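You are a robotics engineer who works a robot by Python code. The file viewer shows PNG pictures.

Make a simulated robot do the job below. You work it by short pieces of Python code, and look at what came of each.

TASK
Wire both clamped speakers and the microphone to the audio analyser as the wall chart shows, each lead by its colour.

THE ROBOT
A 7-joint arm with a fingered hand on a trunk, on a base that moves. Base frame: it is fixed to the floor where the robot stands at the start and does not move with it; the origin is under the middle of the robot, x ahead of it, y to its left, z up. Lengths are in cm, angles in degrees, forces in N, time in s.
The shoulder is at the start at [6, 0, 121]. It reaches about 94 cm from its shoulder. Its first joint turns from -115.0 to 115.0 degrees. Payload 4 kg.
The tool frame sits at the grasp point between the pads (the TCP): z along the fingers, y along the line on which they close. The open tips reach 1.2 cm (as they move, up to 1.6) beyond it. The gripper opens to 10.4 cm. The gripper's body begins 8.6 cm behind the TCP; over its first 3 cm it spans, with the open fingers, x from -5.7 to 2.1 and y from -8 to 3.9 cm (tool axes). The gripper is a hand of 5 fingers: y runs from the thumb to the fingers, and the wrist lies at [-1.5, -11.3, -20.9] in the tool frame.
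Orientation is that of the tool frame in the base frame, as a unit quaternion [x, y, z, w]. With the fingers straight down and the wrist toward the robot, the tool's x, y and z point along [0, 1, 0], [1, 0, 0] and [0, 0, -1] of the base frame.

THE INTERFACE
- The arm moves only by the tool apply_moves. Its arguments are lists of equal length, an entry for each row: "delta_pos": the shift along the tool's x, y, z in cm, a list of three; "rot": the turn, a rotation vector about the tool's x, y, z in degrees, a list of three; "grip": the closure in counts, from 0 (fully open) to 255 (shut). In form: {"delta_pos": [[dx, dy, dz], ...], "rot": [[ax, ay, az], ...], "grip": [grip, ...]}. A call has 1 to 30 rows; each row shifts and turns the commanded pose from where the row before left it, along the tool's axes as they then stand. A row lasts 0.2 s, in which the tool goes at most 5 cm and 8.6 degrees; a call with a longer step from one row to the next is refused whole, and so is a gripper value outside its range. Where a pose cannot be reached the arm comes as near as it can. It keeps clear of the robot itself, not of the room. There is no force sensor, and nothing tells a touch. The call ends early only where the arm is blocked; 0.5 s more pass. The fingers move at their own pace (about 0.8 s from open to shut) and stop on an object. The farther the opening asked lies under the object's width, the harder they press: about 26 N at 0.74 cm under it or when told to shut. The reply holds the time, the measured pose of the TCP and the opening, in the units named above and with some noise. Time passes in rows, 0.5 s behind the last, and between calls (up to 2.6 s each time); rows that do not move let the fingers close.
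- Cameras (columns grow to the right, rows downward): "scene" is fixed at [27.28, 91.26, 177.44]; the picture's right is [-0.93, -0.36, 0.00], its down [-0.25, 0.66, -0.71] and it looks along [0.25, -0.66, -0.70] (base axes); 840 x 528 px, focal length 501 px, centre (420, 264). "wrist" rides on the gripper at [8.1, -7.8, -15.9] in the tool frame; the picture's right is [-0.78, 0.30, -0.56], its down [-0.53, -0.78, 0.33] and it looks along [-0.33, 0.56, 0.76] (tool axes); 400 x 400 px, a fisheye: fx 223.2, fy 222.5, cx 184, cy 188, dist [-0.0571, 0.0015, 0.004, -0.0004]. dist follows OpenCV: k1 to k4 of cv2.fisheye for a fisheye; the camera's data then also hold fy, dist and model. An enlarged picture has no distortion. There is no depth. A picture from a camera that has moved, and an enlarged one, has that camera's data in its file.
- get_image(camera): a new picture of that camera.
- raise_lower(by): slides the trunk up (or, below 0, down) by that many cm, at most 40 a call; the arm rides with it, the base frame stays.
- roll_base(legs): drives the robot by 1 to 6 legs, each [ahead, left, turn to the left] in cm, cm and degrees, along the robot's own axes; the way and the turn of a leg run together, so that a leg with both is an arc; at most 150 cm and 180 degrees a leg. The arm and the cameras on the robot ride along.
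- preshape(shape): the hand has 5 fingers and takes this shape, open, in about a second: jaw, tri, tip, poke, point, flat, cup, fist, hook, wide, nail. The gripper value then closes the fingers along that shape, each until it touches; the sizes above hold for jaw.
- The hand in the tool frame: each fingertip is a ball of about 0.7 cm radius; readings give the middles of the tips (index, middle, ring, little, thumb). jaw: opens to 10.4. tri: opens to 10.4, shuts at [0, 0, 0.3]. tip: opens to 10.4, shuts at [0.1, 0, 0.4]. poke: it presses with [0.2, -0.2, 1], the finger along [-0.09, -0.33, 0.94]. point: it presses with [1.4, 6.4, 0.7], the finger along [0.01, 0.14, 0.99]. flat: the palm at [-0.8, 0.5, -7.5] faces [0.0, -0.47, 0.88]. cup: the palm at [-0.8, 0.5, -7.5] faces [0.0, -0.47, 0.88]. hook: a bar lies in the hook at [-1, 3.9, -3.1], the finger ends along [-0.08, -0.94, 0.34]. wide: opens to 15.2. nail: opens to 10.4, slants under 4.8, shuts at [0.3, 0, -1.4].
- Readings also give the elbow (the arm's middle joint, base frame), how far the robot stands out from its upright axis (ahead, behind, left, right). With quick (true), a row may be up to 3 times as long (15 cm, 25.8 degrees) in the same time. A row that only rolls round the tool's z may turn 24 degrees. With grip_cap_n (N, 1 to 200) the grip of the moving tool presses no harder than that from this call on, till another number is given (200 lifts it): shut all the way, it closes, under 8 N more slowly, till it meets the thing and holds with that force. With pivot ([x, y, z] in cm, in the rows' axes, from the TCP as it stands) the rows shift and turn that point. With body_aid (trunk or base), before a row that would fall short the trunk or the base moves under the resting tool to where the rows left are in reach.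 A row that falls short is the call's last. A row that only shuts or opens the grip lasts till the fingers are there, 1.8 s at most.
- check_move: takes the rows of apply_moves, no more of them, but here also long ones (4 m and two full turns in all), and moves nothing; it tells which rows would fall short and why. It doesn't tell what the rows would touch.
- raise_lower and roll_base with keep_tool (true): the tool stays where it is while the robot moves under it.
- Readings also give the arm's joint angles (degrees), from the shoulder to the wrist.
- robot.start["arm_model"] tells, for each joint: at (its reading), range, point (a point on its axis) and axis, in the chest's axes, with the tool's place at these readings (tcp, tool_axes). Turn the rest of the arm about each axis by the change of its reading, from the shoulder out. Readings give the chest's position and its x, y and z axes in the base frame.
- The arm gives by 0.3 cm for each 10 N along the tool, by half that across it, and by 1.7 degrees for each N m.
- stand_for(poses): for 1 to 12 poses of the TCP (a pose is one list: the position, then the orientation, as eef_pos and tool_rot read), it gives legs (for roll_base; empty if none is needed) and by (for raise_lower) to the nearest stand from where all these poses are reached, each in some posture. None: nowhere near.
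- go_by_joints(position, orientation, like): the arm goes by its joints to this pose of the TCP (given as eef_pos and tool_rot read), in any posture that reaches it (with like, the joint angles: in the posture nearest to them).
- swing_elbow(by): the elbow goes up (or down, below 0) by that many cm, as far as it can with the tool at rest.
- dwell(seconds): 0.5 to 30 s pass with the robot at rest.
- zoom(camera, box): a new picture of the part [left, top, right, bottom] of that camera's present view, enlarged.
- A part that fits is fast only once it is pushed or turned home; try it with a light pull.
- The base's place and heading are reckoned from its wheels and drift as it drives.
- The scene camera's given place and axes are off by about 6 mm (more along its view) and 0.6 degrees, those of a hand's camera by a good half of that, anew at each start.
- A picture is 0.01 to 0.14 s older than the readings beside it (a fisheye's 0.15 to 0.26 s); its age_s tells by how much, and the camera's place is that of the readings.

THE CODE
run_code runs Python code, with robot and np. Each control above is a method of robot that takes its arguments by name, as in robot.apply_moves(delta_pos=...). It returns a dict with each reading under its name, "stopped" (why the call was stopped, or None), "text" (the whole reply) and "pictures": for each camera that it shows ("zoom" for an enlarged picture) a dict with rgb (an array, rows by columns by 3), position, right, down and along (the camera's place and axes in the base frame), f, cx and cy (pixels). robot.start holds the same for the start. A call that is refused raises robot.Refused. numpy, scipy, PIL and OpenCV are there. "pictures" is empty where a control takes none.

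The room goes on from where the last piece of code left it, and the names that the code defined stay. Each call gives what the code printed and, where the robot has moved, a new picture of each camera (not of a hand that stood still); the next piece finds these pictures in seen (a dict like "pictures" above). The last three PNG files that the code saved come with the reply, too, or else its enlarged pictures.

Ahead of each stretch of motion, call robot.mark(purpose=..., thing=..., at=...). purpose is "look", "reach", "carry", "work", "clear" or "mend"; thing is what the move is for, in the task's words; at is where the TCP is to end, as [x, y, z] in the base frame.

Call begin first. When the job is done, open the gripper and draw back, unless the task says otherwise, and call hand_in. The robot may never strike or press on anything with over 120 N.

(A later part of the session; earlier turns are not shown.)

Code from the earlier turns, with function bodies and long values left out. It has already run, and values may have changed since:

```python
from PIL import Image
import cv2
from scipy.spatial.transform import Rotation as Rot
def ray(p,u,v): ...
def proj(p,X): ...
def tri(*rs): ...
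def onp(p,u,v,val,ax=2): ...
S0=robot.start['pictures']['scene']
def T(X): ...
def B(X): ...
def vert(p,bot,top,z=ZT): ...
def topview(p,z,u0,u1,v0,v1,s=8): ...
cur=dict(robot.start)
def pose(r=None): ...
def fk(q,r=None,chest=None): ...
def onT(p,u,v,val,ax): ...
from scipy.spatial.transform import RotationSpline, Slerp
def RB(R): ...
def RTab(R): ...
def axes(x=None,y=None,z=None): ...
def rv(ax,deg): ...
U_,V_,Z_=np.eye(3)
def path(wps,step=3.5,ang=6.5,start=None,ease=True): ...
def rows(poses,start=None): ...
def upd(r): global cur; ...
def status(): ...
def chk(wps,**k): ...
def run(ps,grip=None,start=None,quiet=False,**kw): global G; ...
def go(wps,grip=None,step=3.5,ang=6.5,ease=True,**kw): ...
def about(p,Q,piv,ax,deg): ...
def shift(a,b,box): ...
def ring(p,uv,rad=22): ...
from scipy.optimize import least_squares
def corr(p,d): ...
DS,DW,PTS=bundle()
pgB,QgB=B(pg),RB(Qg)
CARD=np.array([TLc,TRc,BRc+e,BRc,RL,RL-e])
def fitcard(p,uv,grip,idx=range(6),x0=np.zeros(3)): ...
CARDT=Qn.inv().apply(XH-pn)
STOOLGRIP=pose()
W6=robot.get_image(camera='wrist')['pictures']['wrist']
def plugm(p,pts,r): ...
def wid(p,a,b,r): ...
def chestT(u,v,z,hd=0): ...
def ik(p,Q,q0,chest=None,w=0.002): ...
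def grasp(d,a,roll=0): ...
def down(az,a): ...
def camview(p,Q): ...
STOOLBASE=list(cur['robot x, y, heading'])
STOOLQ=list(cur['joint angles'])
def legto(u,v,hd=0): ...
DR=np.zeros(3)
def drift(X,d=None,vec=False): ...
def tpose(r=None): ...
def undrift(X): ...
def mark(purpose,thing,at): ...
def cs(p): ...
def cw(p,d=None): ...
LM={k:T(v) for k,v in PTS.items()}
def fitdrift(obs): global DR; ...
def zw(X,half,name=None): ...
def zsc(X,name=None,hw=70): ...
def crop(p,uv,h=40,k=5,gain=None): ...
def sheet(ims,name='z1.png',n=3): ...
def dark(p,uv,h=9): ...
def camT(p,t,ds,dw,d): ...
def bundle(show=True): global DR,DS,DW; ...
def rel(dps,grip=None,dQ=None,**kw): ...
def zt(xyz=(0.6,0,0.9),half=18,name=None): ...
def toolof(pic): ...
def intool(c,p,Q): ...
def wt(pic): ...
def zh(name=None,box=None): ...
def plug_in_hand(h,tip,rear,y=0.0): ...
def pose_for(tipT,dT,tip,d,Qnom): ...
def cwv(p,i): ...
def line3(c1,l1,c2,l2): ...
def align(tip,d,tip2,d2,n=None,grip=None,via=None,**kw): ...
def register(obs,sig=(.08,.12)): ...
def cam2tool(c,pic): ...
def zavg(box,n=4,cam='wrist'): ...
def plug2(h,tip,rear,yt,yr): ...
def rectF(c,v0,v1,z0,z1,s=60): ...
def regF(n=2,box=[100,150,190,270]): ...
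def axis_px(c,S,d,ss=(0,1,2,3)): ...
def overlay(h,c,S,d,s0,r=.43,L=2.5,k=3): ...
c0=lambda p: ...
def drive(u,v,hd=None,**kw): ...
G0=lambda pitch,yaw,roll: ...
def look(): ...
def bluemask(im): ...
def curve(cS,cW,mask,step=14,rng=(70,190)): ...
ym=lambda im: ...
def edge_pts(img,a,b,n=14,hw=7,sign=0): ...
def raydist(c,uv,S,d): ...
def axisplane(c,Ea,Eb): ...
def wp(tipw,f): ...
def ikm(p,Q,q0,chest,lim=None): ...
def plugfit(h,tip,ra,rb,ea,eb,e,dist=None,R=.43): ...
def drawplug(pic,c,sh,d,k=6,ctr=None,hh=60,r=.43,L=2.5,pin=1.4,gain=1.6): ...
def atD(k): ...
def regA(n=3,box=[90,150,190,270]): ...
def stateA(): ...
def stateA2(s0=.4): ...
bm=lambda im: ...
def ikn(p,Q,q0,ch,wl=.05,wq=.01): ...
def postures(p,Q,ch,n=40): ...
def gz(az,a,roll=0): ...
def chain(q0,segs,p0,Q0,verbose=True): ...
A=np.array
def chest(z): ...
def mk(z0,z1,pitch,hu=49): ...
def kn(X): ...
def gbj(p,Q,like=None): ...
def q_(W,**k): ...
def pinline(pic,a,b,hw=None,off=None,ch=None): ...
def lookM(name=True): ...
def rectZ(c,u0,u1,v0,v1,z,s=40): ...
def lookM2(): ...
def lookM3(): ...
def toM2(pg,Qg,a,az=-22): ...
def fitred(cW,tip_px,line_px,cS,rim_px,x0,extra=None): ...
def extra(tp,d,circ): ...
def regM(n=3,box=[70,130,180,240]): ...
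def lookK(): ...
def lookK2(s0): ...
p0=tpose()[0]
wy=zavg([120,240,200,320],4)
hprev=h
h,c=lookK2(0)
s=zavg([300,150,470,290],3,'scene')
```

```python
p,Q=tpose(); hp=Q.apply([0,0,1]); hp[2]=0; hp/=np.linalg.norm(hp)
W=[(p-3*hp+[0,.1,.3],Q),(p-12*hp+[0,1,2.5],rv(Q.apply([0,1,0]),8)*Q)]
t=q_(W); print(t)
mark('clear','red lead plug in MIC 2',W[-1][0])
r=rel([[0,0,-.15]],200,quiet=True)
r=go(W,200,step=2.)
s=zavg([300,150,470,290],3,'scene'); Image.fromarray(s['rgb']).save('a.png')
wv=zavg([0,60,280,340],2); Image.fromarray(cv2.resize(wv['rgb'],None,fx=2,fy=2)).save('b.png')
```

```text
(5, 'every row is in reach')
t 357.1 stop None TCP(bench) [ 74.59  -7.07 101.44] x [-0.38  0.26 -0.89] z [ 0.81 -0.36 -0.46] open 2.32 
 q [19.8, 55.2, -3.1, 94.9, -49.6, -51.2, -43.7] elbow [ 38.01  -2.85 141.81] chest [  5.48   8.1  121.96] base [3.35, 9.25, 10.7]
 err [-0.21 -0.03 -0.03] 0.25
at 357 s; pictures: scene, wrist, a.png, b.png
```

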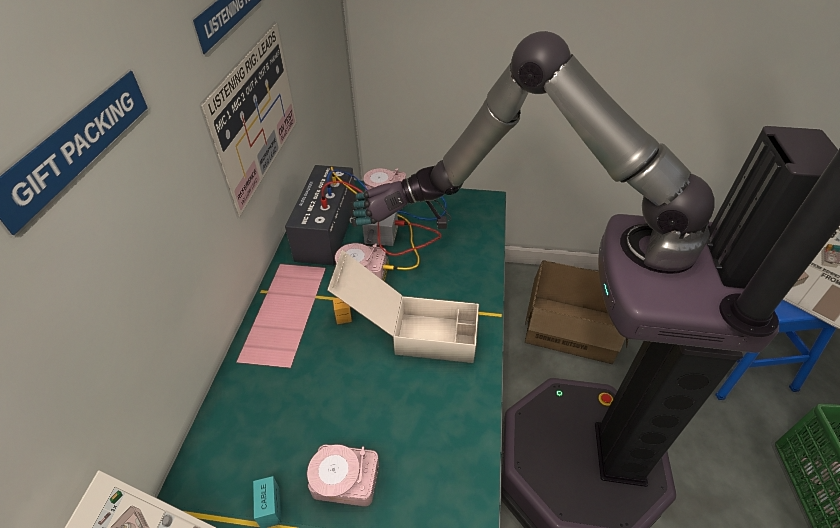

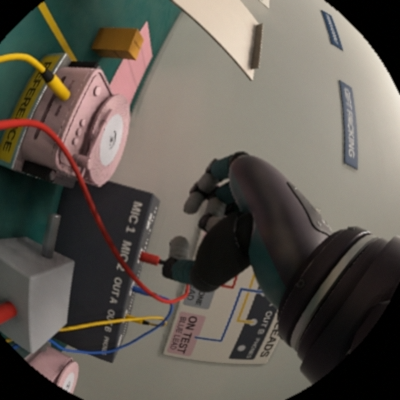

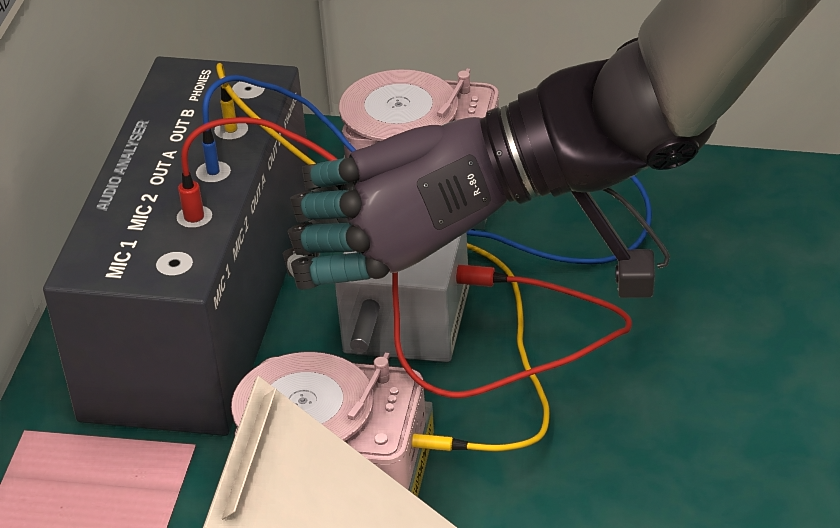

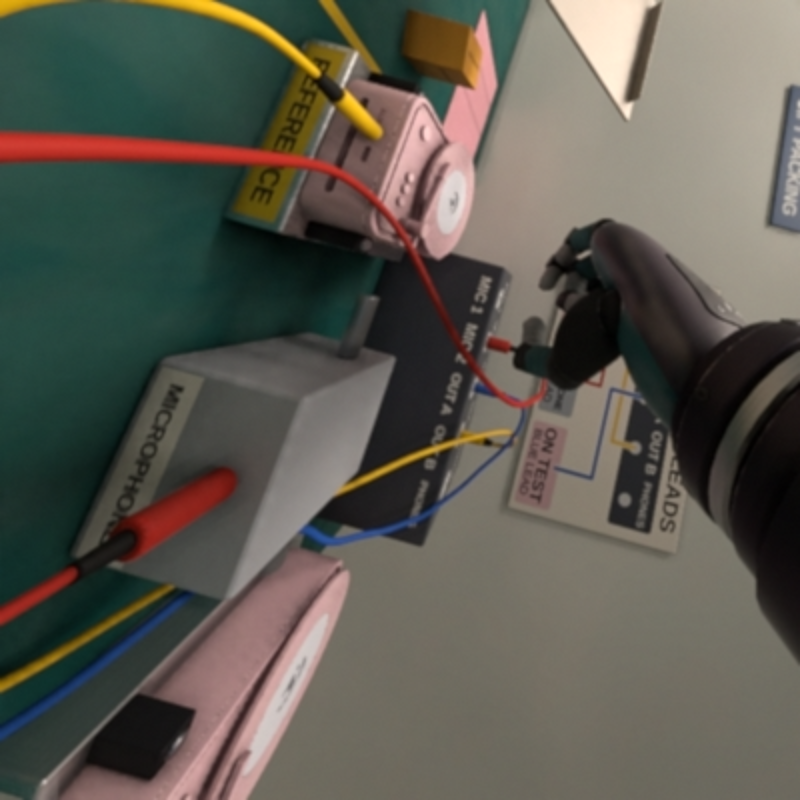

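```python
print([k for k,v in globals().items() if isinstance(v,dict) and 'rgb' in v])
print(CARD,CARDT,STOOLGRIP,STOOLBASE,STOOLQ,pgB,QgB.as_quat())
Image.fromarray(S0['rgb']).save('a.png'); Image.fromarray(cv2.resize(W6['rgb'],None,fx=2,fy=2)).save('b.png')
z=zavg([690,190,840,400],2,'scene'); Image.fromarray(z['rgb']).save('c.png')
```

```text
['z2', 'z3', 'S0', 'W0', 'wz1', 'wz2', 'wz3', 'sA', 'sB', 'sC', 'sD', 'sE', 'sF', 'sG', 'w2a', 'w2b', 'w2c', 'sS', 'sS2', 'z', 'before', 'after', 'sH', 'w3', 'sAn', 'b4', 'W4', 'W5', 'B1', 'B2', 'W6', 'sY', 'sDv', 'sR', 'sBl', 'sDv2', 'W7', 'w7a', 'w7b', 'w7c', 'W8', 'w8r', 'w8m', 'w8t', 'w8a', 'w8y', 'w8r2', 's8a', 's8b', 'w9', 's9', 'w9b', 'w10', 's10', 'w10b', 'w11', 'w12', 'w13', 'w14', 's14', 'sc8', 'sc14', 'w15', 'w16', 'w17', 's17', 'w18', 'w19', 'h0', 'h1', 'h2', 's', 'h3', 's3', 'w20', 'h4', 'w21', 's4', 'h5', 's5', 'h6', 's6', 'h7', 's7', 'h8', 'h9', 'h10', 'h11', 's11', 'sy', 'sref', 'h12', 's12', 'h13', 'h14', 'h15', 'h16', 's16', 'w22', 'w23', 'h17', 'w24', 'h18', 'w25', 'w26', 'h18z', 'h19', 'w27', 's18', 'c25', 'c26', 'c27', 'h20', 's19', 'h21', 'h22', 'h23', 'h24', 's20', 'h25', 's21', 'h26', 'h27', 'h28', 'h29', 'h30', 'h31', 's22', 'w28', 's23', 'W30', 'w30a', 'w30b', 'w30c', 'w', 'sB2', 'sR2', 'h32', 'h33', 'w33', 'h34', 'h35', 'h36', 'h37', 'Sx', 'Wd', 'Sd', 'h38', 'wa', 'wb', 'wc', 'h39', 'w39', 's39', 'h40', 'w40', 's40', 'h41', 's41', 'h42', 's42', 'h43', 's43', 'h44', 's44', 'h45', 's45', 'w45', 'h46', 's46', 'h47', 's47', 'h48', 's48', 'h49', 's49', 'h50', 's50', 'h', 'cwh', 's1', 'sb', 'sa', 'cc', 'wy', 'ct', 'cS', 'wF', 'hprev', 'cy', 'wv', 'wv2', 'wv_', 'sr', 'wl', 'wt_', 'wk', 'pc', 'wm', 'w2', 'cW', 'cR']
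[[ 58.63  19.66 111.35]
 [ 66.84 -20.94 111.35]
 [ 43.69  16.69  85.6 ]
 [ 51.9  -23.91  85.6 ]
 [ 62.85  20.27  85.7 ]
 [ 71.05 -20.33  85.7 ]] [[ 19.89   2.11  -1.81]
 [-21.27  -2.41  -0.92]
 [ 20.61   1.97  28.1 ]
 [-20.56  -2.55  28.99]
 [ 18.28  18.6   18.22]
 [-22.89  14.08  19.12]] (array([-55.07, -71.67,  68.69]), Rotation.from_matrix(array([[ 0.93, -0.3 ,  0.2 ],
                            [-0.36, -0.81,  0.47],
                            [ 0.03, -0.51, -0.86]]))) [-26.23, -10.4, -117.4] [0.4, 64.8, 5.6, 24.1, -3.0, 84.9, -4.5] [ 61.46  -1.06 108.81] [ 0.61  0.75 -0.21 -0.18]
at 357 s; pictures: a.png, b.png, c.png
```

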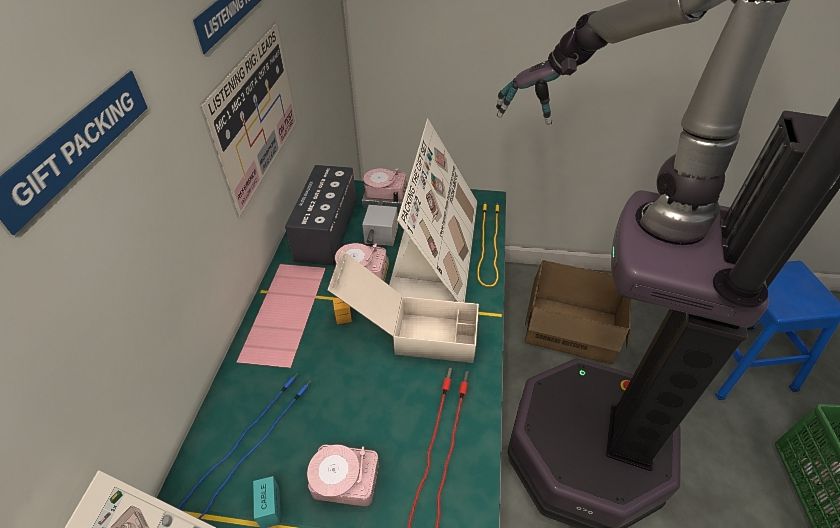

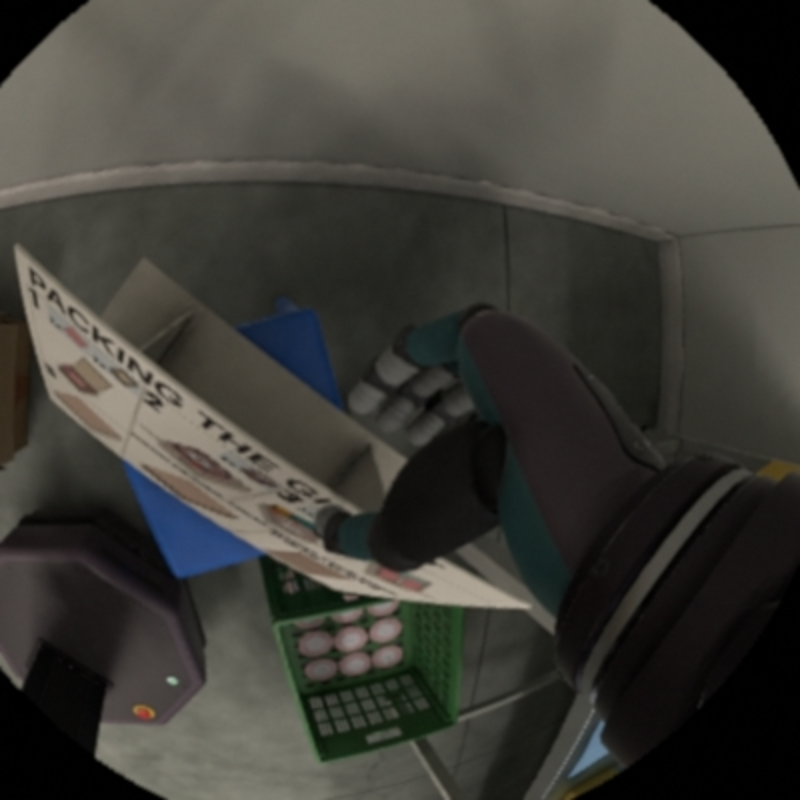

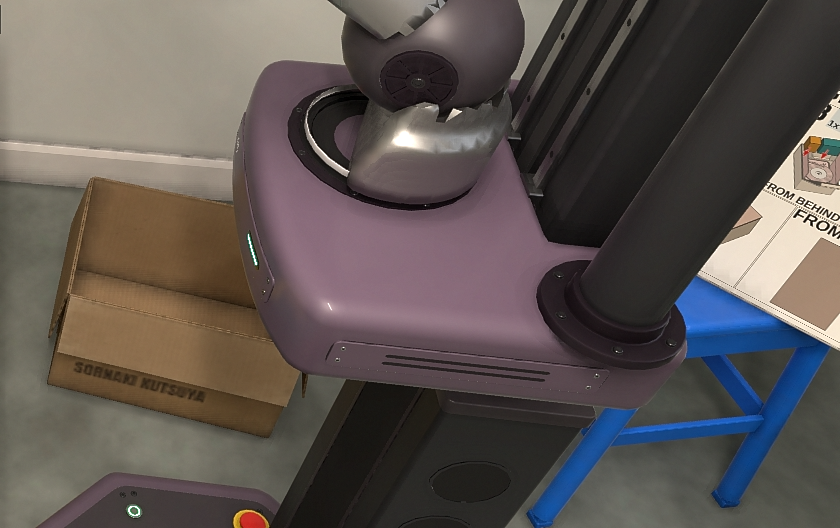

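```python
c0=cs(S0); print('right wall',onp(c0,520,262,0),onp(c0,700,290,0))
hS=STOOLBASE[2]; Rrel=Rot.from_euler('z',-hS,degrees=True)*STOOLGRIP[1]; prel=Rot.from_euler('z',-hS,degrees=True).apply(STOOLGRIP[0]-[*STOOLBASE[:2],0]); print(prel,Rrel.as_matrix().round(2))
x,y,hd=cur['robot x, y, heading']; Rb=Rot.from_euler('z',hd,degrees=True)
def b2t(P,R): return drift(T(P)),Rot.from_euler('z',DR[2],degrees=True)*RTab(R)
pc,Qc=b2t(A([x,y,0])+Rb.apply([58,prel[1],119]),Rb*Rrel); print(pc)
p,Q=tpose(); sl=Slerp([0,1],Rot.concatenate([Q,Qc]))
W=[(A([70,-4.5,110.]),sl(.2)),(pc,Qc)]
t=q_(W); print(t)
q=A(cur['joint angles'])
for i,(p_,Q_) in enumerate(path(W,step=5,ang=6,ease=False)):
    q,m,el,e=ikn(p_,Q_,q,None,wq=.02)
    if i%3==2: print(p_.round(0),q.round(0),round(m),el.round(0))
qc,m,el,e=ikn(pc,Qc,[0,45,5,60,-3,85,-4],None); print(qc.round(0),m)
```

```text
right wall [ 20.82 -99.38   0.  ] [-64.09 -91.61   0.  ]
[67.67  2.59 68.69] [[-0.11  0.85 -0.51]
 [ 0.99  0.11 -0.03]
 [ 0.03 -0.51 -0.86]]
[ 62.53  10.01 119.  ]
(18, 'every row is in reach')
[ 70.  -5. 109.] [ 17.  35.   0. 105. -51. -29. -26.] 47 [ 30.   1. 150.]
[ 68.  -2. 113.] [ 35.  29.  30. 104. -58.   2. -10.] 47 [ 24.  -2. 153.]
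[ 65.   1. 116.] [ 40.  28.  44.  98. -43.  26. -13.] 46 [ 23.  -3. 153.]
[ 64.   4. 118.] [ 34.  30.  45.  89. -34.  46.  -6.] 48 [ 25.  -2. 152.]
[ 63.   8. 119.] [ 28.  34.  43.  79. -28.  63.   3.] 52 [ 28.  -1. 151.]
[ 2. 33.  5. 71. -1. 69. -4.] 45.55555923845195
at 357 s; pictures: scene, wrist
```

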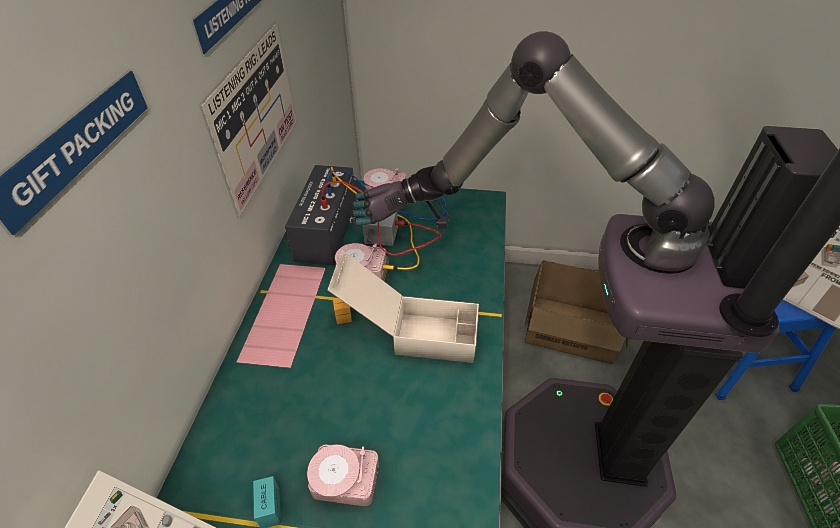

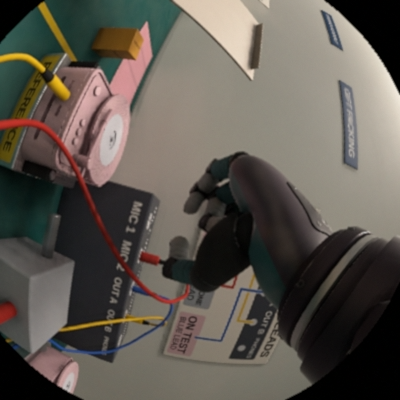

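```python
mark('clear','red lead in MIC 2',pc)
r=go(W,120)
s=zavg([300,150,500,290],4,'scene'); Image.fromarray(s['rgb']).save('a.png')
wv=zw(A([60,-16,87]),75); Image.fromarray(cv2.resize(wv['rgb'],None,fx=2,fy=2)).save('b.png')
```

```text
t 361.3 stop None TCP(bench) [ 62.78   9.88 119.3 ] x [-0.1   0.99  0.02] z [-0.51 -0.03 -0.86] open 5.47 
 q [28.9, 42.2, 53.1, 70.4, -33.1, 75.9, 14.2] elbow [ 31.19  -4.04 147.83] chest [  5.43   8.19 121.59] base [3.35, 9.25, 10.7]
 err [ 0.26 -0.14  0.3 ] 0.23
at 361 s; pictures: scene, wrist, a.png, b.png
```

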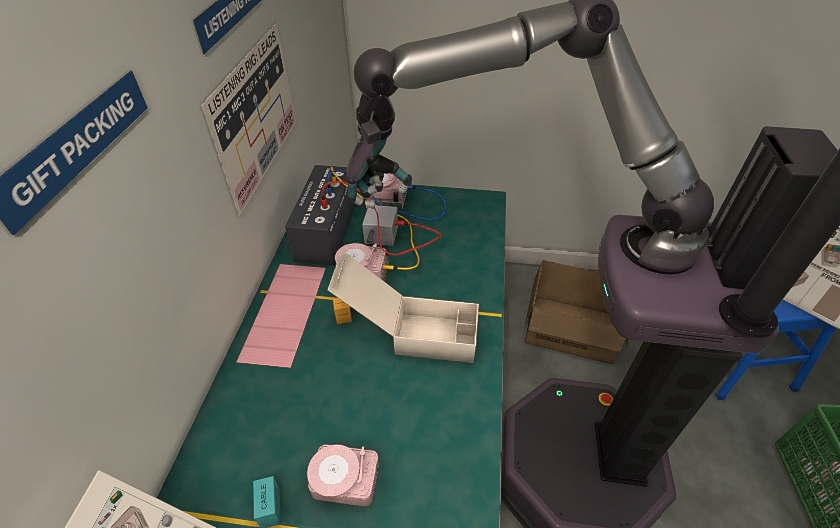

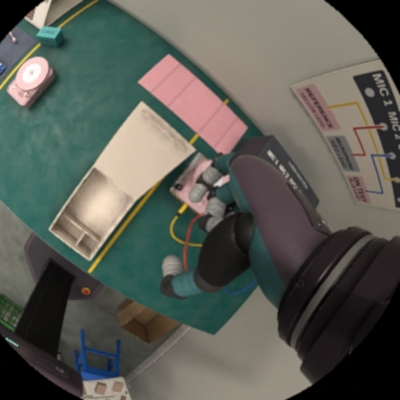

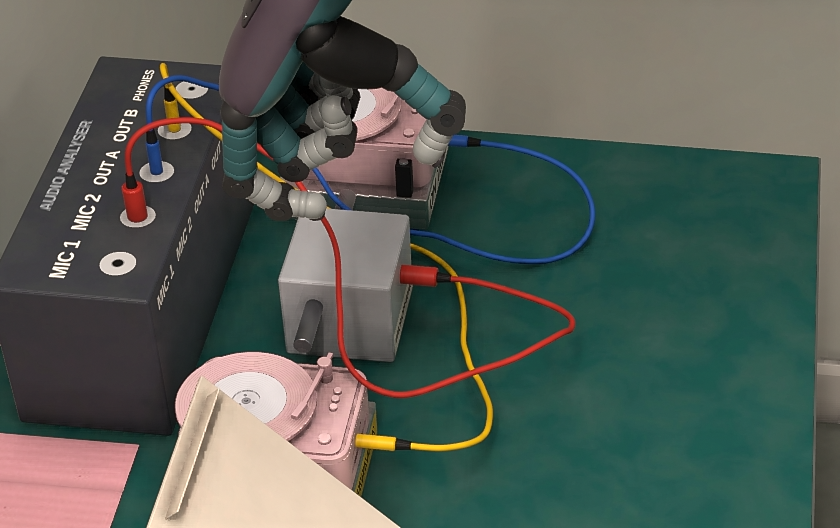

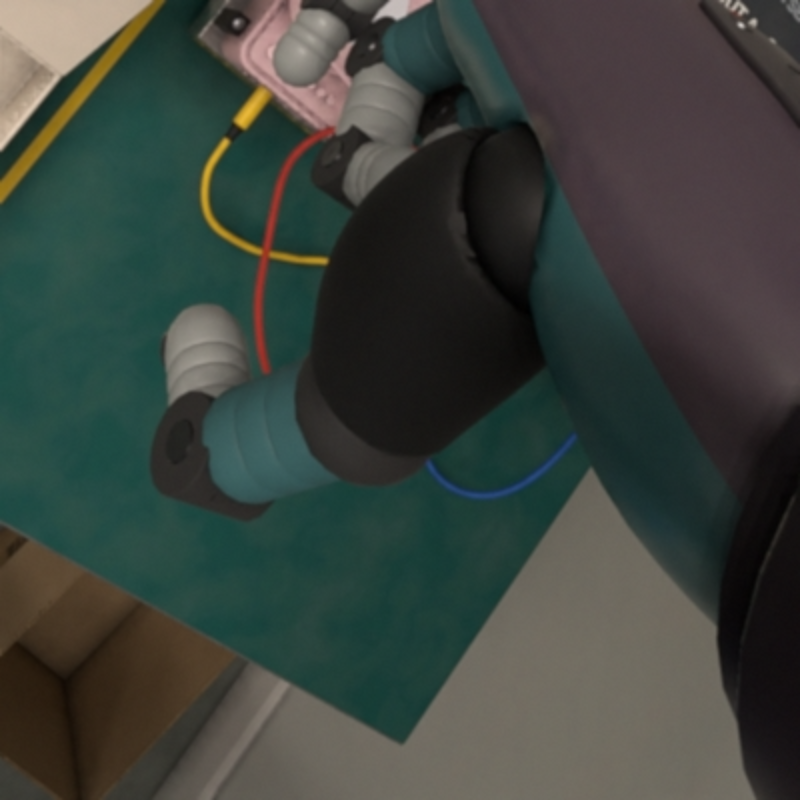

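```python
rm=lambda im:(im[...,0].astype(int)-im[...,1]>80)&(im[...,0].astype(int)-im[...,2]>80)&(im[...,1]<90)
for nm,m in (('blue',bm),('red',rm),('yellow',ym)):
    print(nm,[(tuple(int(x) for x in a[0]),a[1]) for a in sorted(curve(cs(s),cw(wv),m,20)) if a[0][0]>380])
print('red apex if on mat',onp(cs(s),574,322,85.4),' 2 up',onp(cs(s),574,322,87.4))
z=zavg([400,180,470,262],5,'scene'); Image.fromarray(z['rgb']).save('a.png')
```

```text
blue [((506, 146), [[58.5, -7.8, 109.5], [62.0, -34.5, 89.4]]), ((527, 151), [[57.7, -12.1, 106.0], [60.4, -35.5, 88.4]]), ((547, 158), [[57.0, -17.7, 101.3], [58.5, -32.2, 90.3], [58.9, -35.9, 87.5]]), ((565, 167), [[56.4, -24.1, 95.8], [56.7, -27.7, 93.0], [56.9, -29.6, 91.6], [57.0, -31.3, 90.3], [57.4, -35.2, 87.3]]), ((580, 181), [[55.5, -27.3, 92.1]]), ((590, 200), [[54.8, -28.1, 89.8]]), ((591, 221), [[54.6, -28.0, 87.9]])]
red [((410, 273), [[62.5, 3.6, 108.6]]), ((410, 393), [[64.3, -3.5, 92.1]]), ((434, 386), [[62.7, -3.9, 92.5]]), ((453, 278), [[60.4, 1.6, 106.8]]), ((455, 378), [[61.4, -4.4, 92.9]]), ((475, 281), [[59.3, 0.4, 105.6]]), ((475, 371), [[60.2, -5.0, 93.2]]), ((495, 286), [[58.3, -1.2, 104.0]]), ((497, 364), [[58.8, -5.6, 93.4]]), ((515, 292), [[57.3, -3.0, 102.0]]), ((517, 356), [[57.6, -6.3, 93.6]]), ((536, 299), [[56.3, -5.2, 99.7]]), ((536, 346), [[56.4, -7.3, 93.7]]), ((555, 336), [[55.3, -8.6, 93.6]])]
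yellow [((382, 442), [[63.3, 10.4, 101.6], [65.6, -0.2, 90.6]]), ((413, 445), [[61.5, 10.4, 101.7], [63.6, -0.2, 90.6]]), ((433, 447), [[60.3, 10.4, 101.7], [62.3, -0.3, 90.5]]), ((462, 444), [[58.6, 10.5, 102.2], [60.5, -1.2, 90.1]]), ((463, 332), [[60.2, -0.2, 100.9], [60.3, -1.0, 100.2], [61.0, -5.4, 96.2]]), ((466, 353), [[58.1, 12.2, 110.9], [60.1, -0.7, 98.7], [60.3, -2.2, 97.3], [61.5, -10.0, 90.0]]), ((477, 377), [[57.6, 11.7, 108.8], [59.8, -3.0, 94.5], [60.0, -4.7, 92.9], [60.6, -8.4, 89.4], [61.1, -12.2, 85.7]]), ((481, 436), [[57.5, 10.7, 103.2], [59.5, -2.4, 89.8]]), ((486, 397), [[59.2, -3.3, 92.6], [59.5, -5.1, 90.8], [60.0, -8.7, 87.2], [60.2, -10.3, 85.6]]), ((489, 417), [[57.0, 11.0, 105.1], [59.0, -3.2, 90.8], [59.2, -4.5, 89.6], [59.4, -5.8, 88.2]])]
red apex if on mat [ 54.92 -19.24  85.4 ]  2 up [ 54.75 -17.02  87.4 ]
at 361 s; pictures: a.png
```

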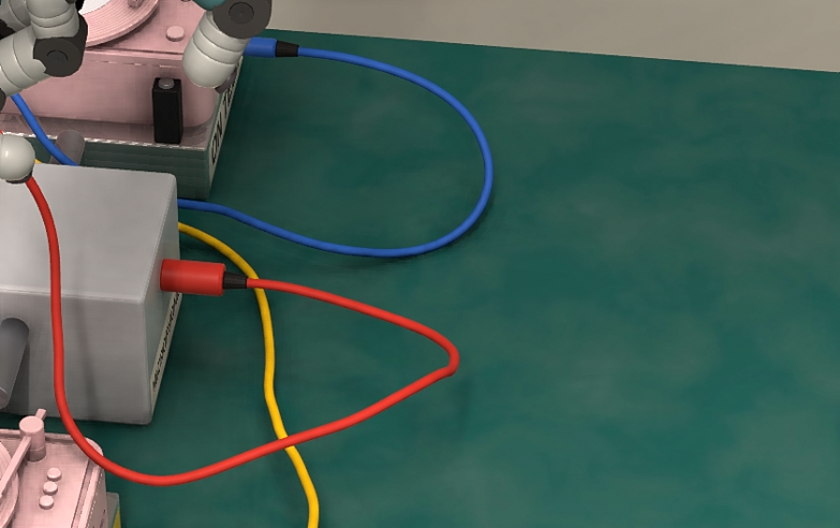

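```python
robot.mark(purpose='reach',thing='packing card on the stool',at=[-55,-66,119])
r=upd(robot.preshape(shape='jaw')); G=0
x,y,hd=cur['robot x, y, heading']; l=Rot.from_euler('z',-hd,degrees=True).apply([STOOLBASE[0]-x,STOOLBASE[1]-y,0]); print(l)
r=upd(robot.roll_base(legs=[[round(l[0],1),round(l[1],1),0],[0,0,round(STOOLBASE[2]-hd,1)]])); print(r['text'])
```

```text
[-32.71 -13.82   0.  ]
t: 369.7
eef_pos: [-49.38, -63.87, 119.26]
tool_rot: [0.952, -0.155, 0.058, -0.259]
opening: 10.31
shape: jaw
fingertips: [[0.62, 5.71, 0.29], [-1.12, 5.92, 0.35], [-2.65, 5.89, 0.0], [-4.18, 5.43, -1.72], [-0.02, -5.96, 0.24]]
joint angles: [29.0, 42.4, 53.2, 70.3, -32.9, 75.9, 14.0]
elbow: [-48.49, -29.07, 147.85]
trunk travel left (down, up): [-79.7, 19.3]
robot x, y, heading: [-26.76, -9.8, -115.4]
stands out: [67.0, 27.6, 27.6, 27.6]
chest position: [-26.92, -10.34, 121.74]
chest axes: [[-0.43, -0.9028, -0.0018], [0.9028, -0.43, -0.0002], [-0.0006, -0.0017, 1.0]]
at 370 s; pictures: scene, wrist
```

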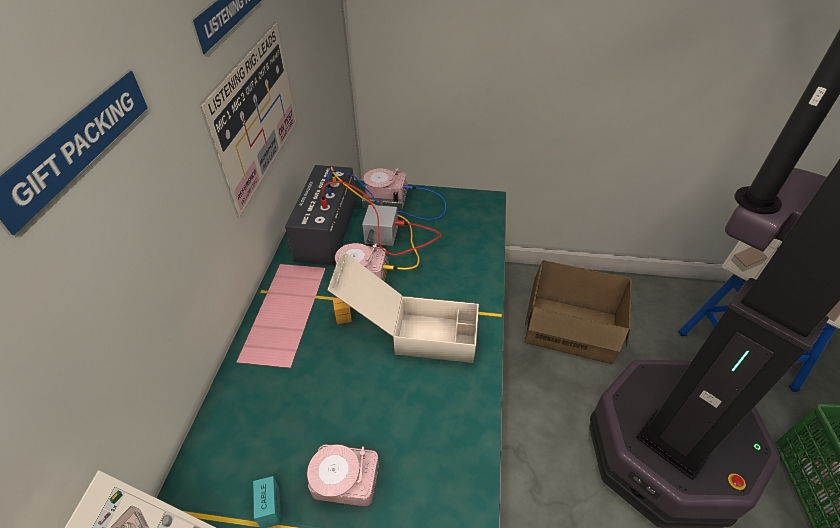

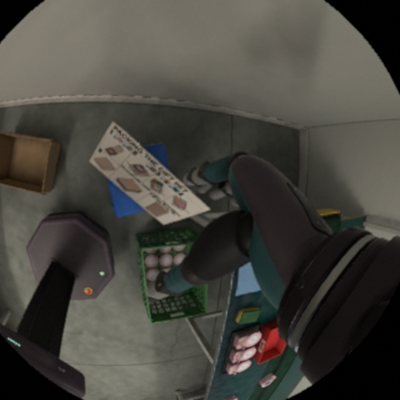

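```python
wc=zavg([80,105,220,245],3); Image.fromarray(cv2.resize(wc['rgb'],None,fx=2,fy=2,interpolation=cv2.INTER_CUBIC)).save('a.png')
Image.fromarray(np.clip(cv2.resize(W6['rgb'][100:320,0:280],None,fx=3.5,fy=3.5,interpolation=cv2.INTER_CUBIC)*1.5,0,255).astype(np.uint8)).save('b.png')
```

```text
at 370 s; pictures: a.png, b.png
```

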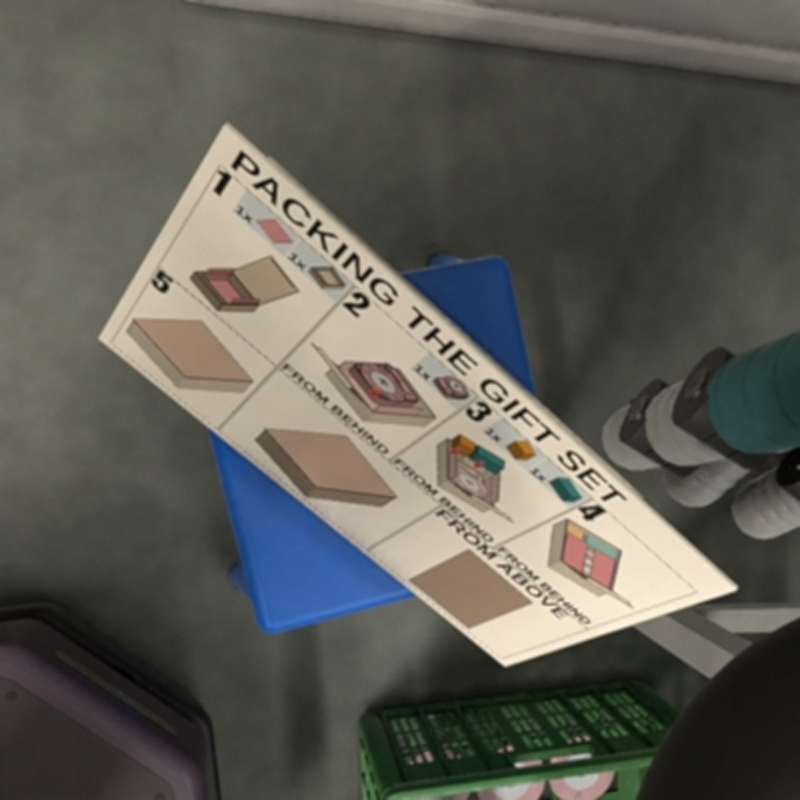

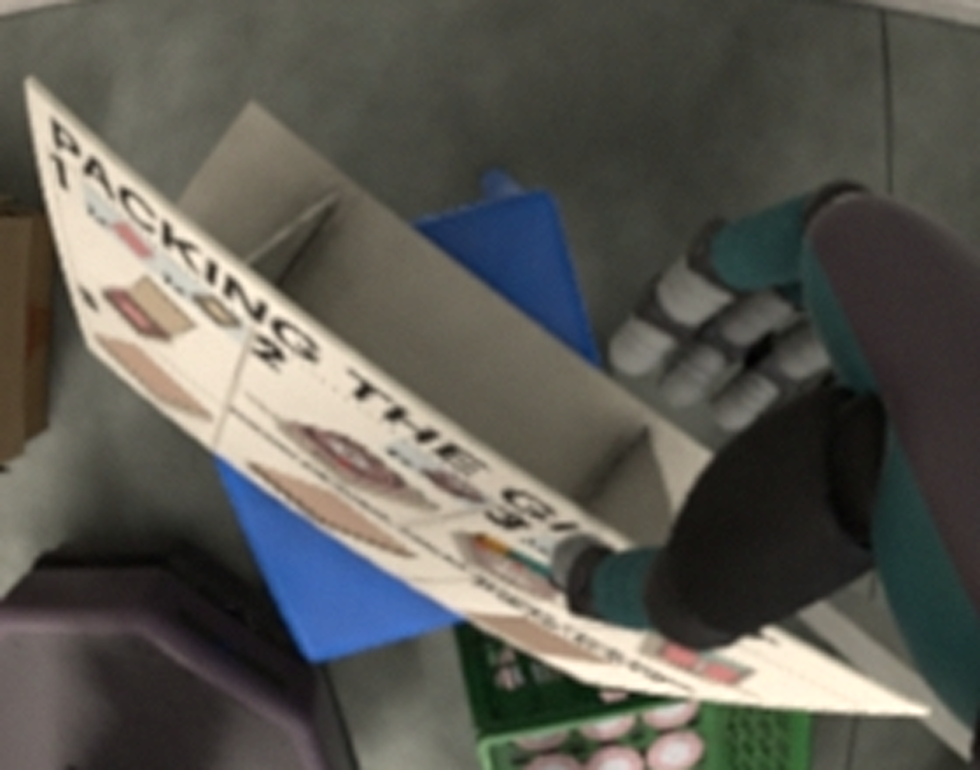

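```python
C0=CARD.mean(0)*[1,1,0]
def cardpts(x): return Rot.from_euler('z',x[2],degrees=True).apply(CARD-C0)+[x[0],x[1],x[3]]
def fitcard(cam,idx,uv,x0):
    s_=least_squares(lambda x:(proj(cam,cardpts(x)[idx])-A(uv)).ravel(),x0); print(s_.x,s_.fun.round(1)); return s_.x
xn=fitcard(corr(wc,DW),[0,1,2,3,4],[(113,61),(369.5,294),(49,169.5),(251.5,333.5),(135,77.5)],[-53,-66,-128,-40.7])
x6=fitcard(corr(W6,DW),[0,1,2,4],[(27/3.5,100+76/3.5),(930/3.5,100+712/3.5),(88/3.5,100+348/3.5),(254/3.5,100+100/3.5)],[-53,-66,-128,-40.7])
Rn=Rot.from_euler('z',xn[2],degrees=True); R6=Rot.from_euler('z',x6[2],degrees=True)
pS=Rn.apply(R6.inv().apply(STOOLGRIP[0]-[x6[0],x6[1],0]))+[xn[0],xn[1],0]; QS=Rn*R6.inv()*STOOLGRIP[1]
print(pS,QS.as_matrix().round(2)); print('card in tool',QS.inv().apply(cardpts([xn[0],xn[1],xn[2],x6[3]])-pS).round(1))
print('orig grip',QgB.inv().apply(CARD-pgB).round(1))
```

```text
[ -55.17  -68.   -127.78  -38.85] [ 0.1  0.1 -0.2 -0.5 -1.4  0.8 -0.1 -0.   1.6 -0.3]
[ -54.09  -69.92 -126.71  -39.6 ] [ 0.1 -0.1 -0.2 -0.1 -0.5  0.7  0.3 -0.3]
[-56.19 -69.73  68.69] [[ 0.93 -0.31  0.21]
 [-0.37 -0.8   0.46]
 [ 0.03 -0.51 -0.86]]
card in tool [[ 20.8   1.5  -3.8]
 [-20.5  -1.7  -3.1]
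 [ 21.3   1.5  26.1]
 [-20.   -1.8  26.8]
 [ 19.6  18.1  16.1]
 [-21.7  14.9  16.8]]
orig grip [[ 20.9  -0.   -2.9]
 [-20.6  -0.4  -2.9]
 [ 20.9   0.7  27.1]
 [-20.5   0.4  27. ]
 [ 20.5  17.2  16.6]
 [-20.9  16.8  16.6]]
at 370 s; pictures: none, as the robot has not moved
```

```python
def markB(purpose,thing,P): robot.mark(purpose=purpose,thing=thing,at=[round(float(a),1) for a in P])
ppre=pS-8*QS.apply([0,0,1]); markB('reach','packing card on the stool',ppre)
r=upd(robot.raise_lower(by=-38.5))
W=[b2t(ppre,QS)]; t=q_(W+[b2t(pS,QS)]); print(t)
if 'every row' in t[1]:
    r=go(W,0); W7n=robot.get_image(camera='wrist')['pictures']['wrist']
    Image.fromarray(np.clip(cv2.resize(W7n['rgb'][100:320,0:280],None,fx=3.5,fy=3.5,interpolation=cv2.INTER_CUBIC)*1.5,0,255).astype(np.uint8)).save('b.png'); print(r['text'])
```

```text
(9, 'every row is in reach')
t 376.4 stop None TCP(bench) [-71.86 -60.98  75.54] x [ 0.83 -0.55  0.03] z [ 0.3   0.41 -0.86] open 10.31 
 q [13.8, 64.5, 44.1, 31.5, -37.9, 84.9, 4.5] elbow [-57.06 -27.95  98.41] chest [-28.38  -4.16  83.34] base [-26.76, -9.8, -115.3]
 err [-0.06 -0.05 -0.04] 0.31
t: 376.4
eef_pos: [-57.92, -73.49, 75.54]
tool_rot: [0.947, -0.183, 0.064, -0.256]
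opening: 10.31
shape: jaw
fingertips: [[0.62, 5.71, 0.29], [-1.12, 5.92, 0.35], [-2.65, 5.89, 0.0], [-4.18, 5.43, -1.72], [-0.02, -5.96, 0.24]]
joint angles: [13.8, 64.5, 44.1, 31.5, -37.9, 84.9, 4.5]
elbow: [-49.45, -39.9, 98.41]
joints allow a turn about the tool's z of: [50.0, -30.0]
trunk travel left (down, up): [-41.2, 57.8]
robot x, y, heading: [-26.76, -9.8, -115.3]
stands out: [79.4, 27.6, 27.6, 27.6]
chest position: [-26.75, -10.34, 83.34]
chest axes: [[-0.4292, -0.9032, -0.0023], [0.9032, -0.4292, -0.0004], [-0.0007, -0.0022, 1.0]]
at 376 s; pictures: scene, wrist, b.png
```

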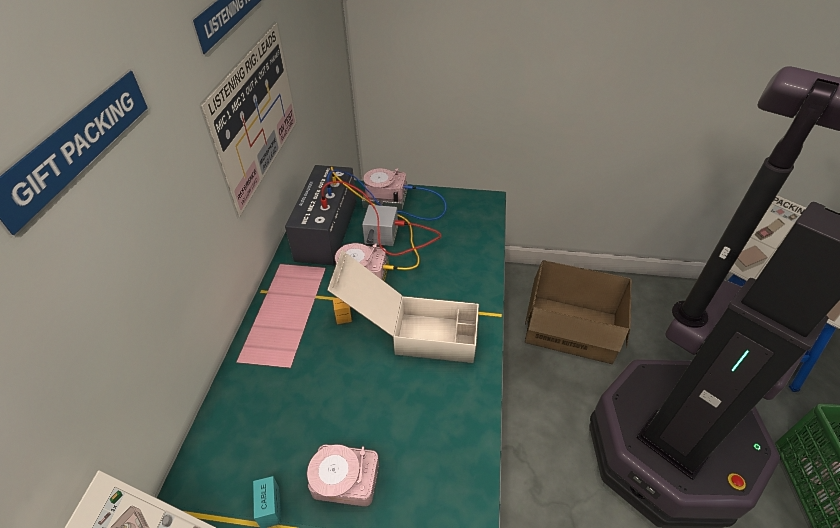

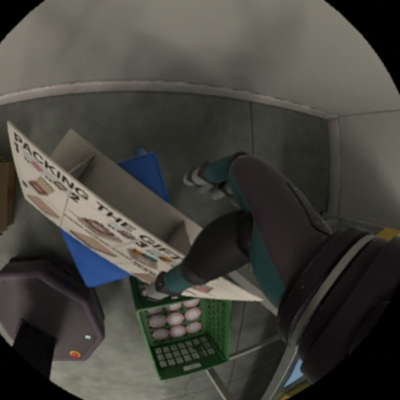

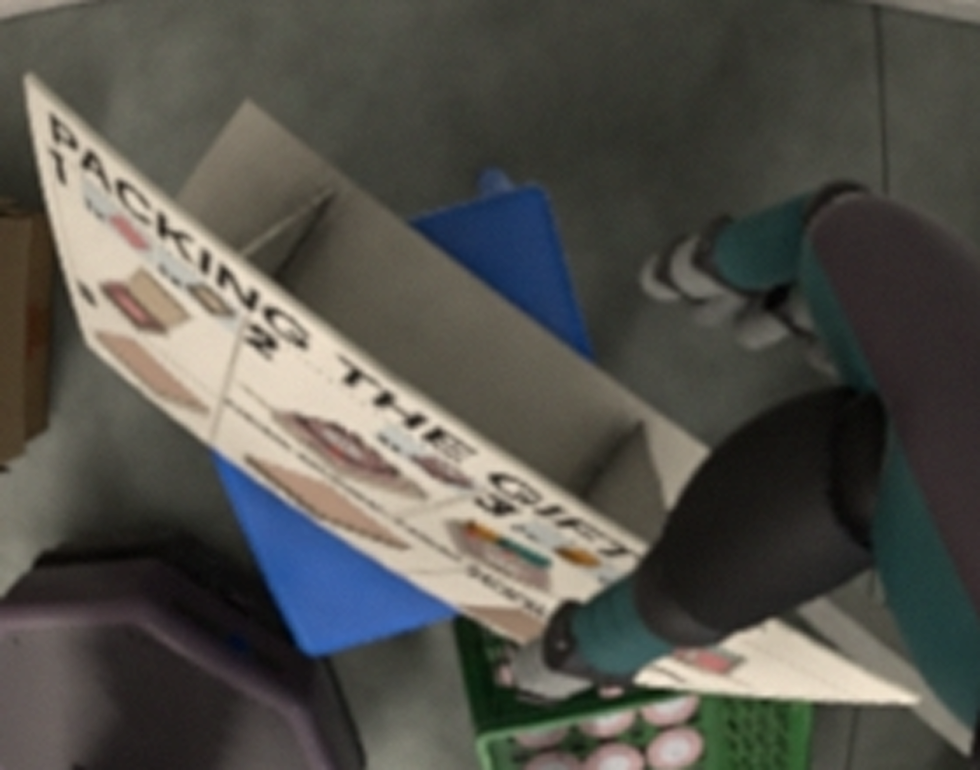

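```python
x7=fitcard(corr(W7n,DW),[0,1,2,4],[(26/3.5,100+73/3.5),(920/3.5,100+701/3.5),(86/3.5,100+344/3.5),(248/3.5,100+97/3.5)],x6)
R7=Rot.from_euler('z',x7[2],degrees=True)
pS=R7.apply(R6.inv().apply(STOOLGRIP[0]-[x6[0],x6[1],0]))+[x7[0],x7[1],0]; QS=R7*R6.inv()*STOOLGRIP[1]; print(pS)
CP=cardpts(x7); print(QS.inv().apply(CP-pS).round(1))
markB('reach','packing card on the stool',pS)
ps=path([b2t(pS,QS)],step=2.); n=len(ps)
r=run(ps,np.linspace(40,175,n).round(),grip_cap_n=200)
r=rel([[0,0,0]],255); print(cur['fingertips'])
W8n=robot.get_image(camera='wrist')['pictures']['wrist']; Image.fromarray(np.clip(cv2.resize(W8n['rgb'],None,fx=2.2,fy=2.2,interpolation=cv2.INTER_CUBIC)*1.4,0,255).astype(np.uint8)).save('b.png')
```

```text
[ -54.73  -68.3  -127.76  -39.38] [-0.1 -0.2 -0.2 -0.2 -0.4  0.7  0.7 -0.1]
[-55.75 -70.04  68.69]
[[ 20.8   1.4  -4. ]
 [-20.5  -1.8  -3.3]
 [ 21.3   1.4  25.9]
 [-19.9  -1.9  26.6]
 [ 19.6  18.   15.9]
 [-21.7  14.8  16.6]]
t 378.0 stop None TCP(bench) [-68.98 -58.05  68.61] x [ 0.84 -0.55  0.03] z [ 0.3   0.41 -0.86] open 3.35 
 q [21.8, 60.6, 45.2, 55.4, -39.3, 70.1, 11.6] elbow [-58.06 -23.61 100.5 ] chest [-28.38  -4.14  83.28] base [-26.76, -9.8, -115.3]
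 err [ 0.06 -0.03 -0.08] 0.12
t 379.8 stop None TCP(bench) [-68.97 -57.9   68.64] x [ 0.84 -0.55  0.03] z [ 0.3   0.41 -0.86] open 0.02 
 q [21.8, 60.7, 45.2, 55.4, -39.3, 70.0, 11.5] elbow [-58.73 -23.9  100.33] chest [-28.39  -4.14  83.28] base [-26.76, -9.8, -115.3]
 err [0.01 0.15 0.03] 0.2
[[0.75, 0.54, 0.33], [-1.02, 0.52, 0.25], [-2.62, 0.32, 0.01], [-4.22, 0.2, -1.2], [0.1, -0.79, 0.21]]
at 380 s; pictures: scene, wrist, b.png
```

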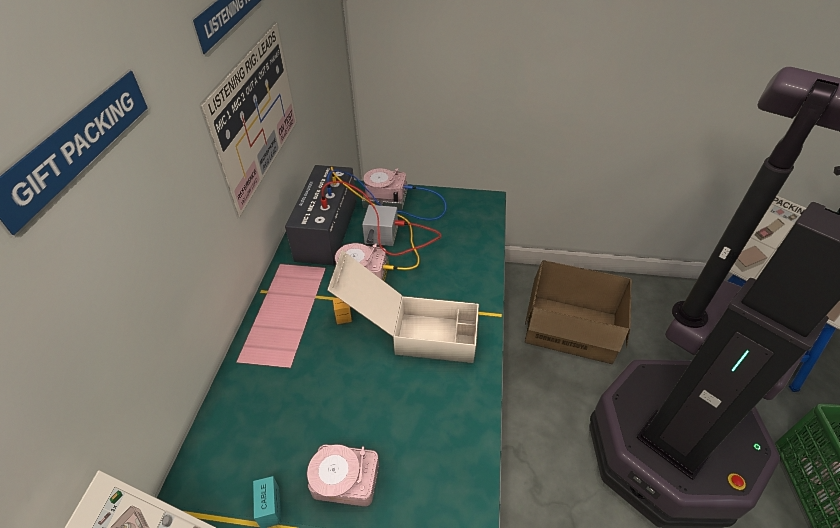

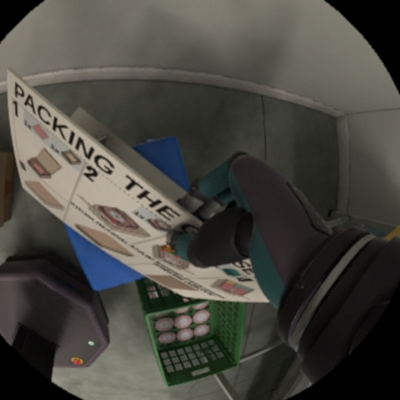

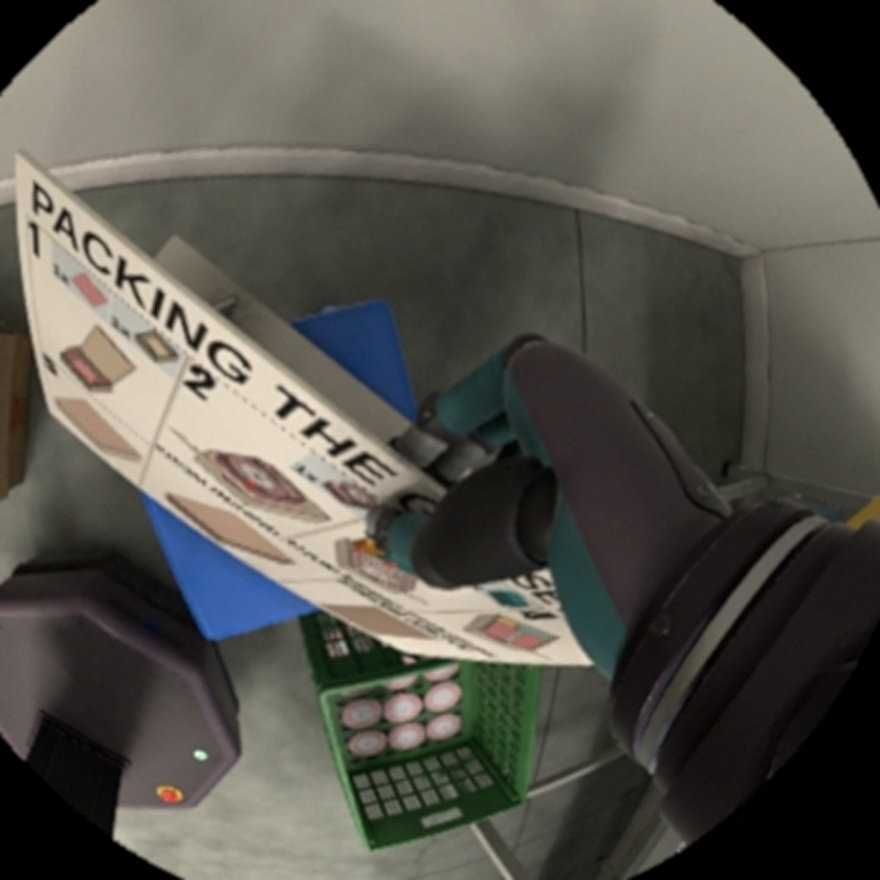

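```python
P,R=pose(); Ld=CP[2]-CP[3]; Ld[2]=0; Ld/=np.linalg.norm(Ld); E=(CP[2]+CP[3])/2; E[2]=44.9
W=[]
for a,dz in ((5,.1),(10,.3),(14,1.0),(15,4)):
    Rr=rv(Ld,-a); W.append(b2t(E+Rr.apply(P-E)+[0,0,dz],Rr*R))
markB('carry','packing card back to the bench',B(undrift(W[-1][0])))
r=go(W,255,step=1.6,ang=3); print(cur['fingertips'])
W9n=robot.get_image(camera='wrist')['pictures']['wrist']; Image.fromarray(np.clip(cv2.resize(W9n['rgb'],None,fx=2.2,fy=2.2,interpolation=cv2.INTER_CUBIC)*1.4,0,255).astype(np.uint8)).save('b.png')
```

```text
t 382.0 stop None TCP(bench) [-65.02 -52.75  75.19] x [ 0.84 -0.54  0.  ] z [ 0.15  0.22 -0.96] open 0.03 
 q [36.6, 38.7, 51.0, 86.6, -38.4, 49.1, 19.1] elbow [-53.2  -14.36 110.54] chest [-28.44  -4.03  83.25] base [-26.76, -9.8, -115.3]
 err [-0.08 -0.07 -0.12] 0.22
[[0.66, 0.46, 0.45], [-1.0, 0.49, 0.34], [-2.7, 0.22, 0.02], [-4.32, 0.07, -1.29], [0.1, -0.79, 0.21]]
at 382 s; pictures: scene, wrist, b.png
```

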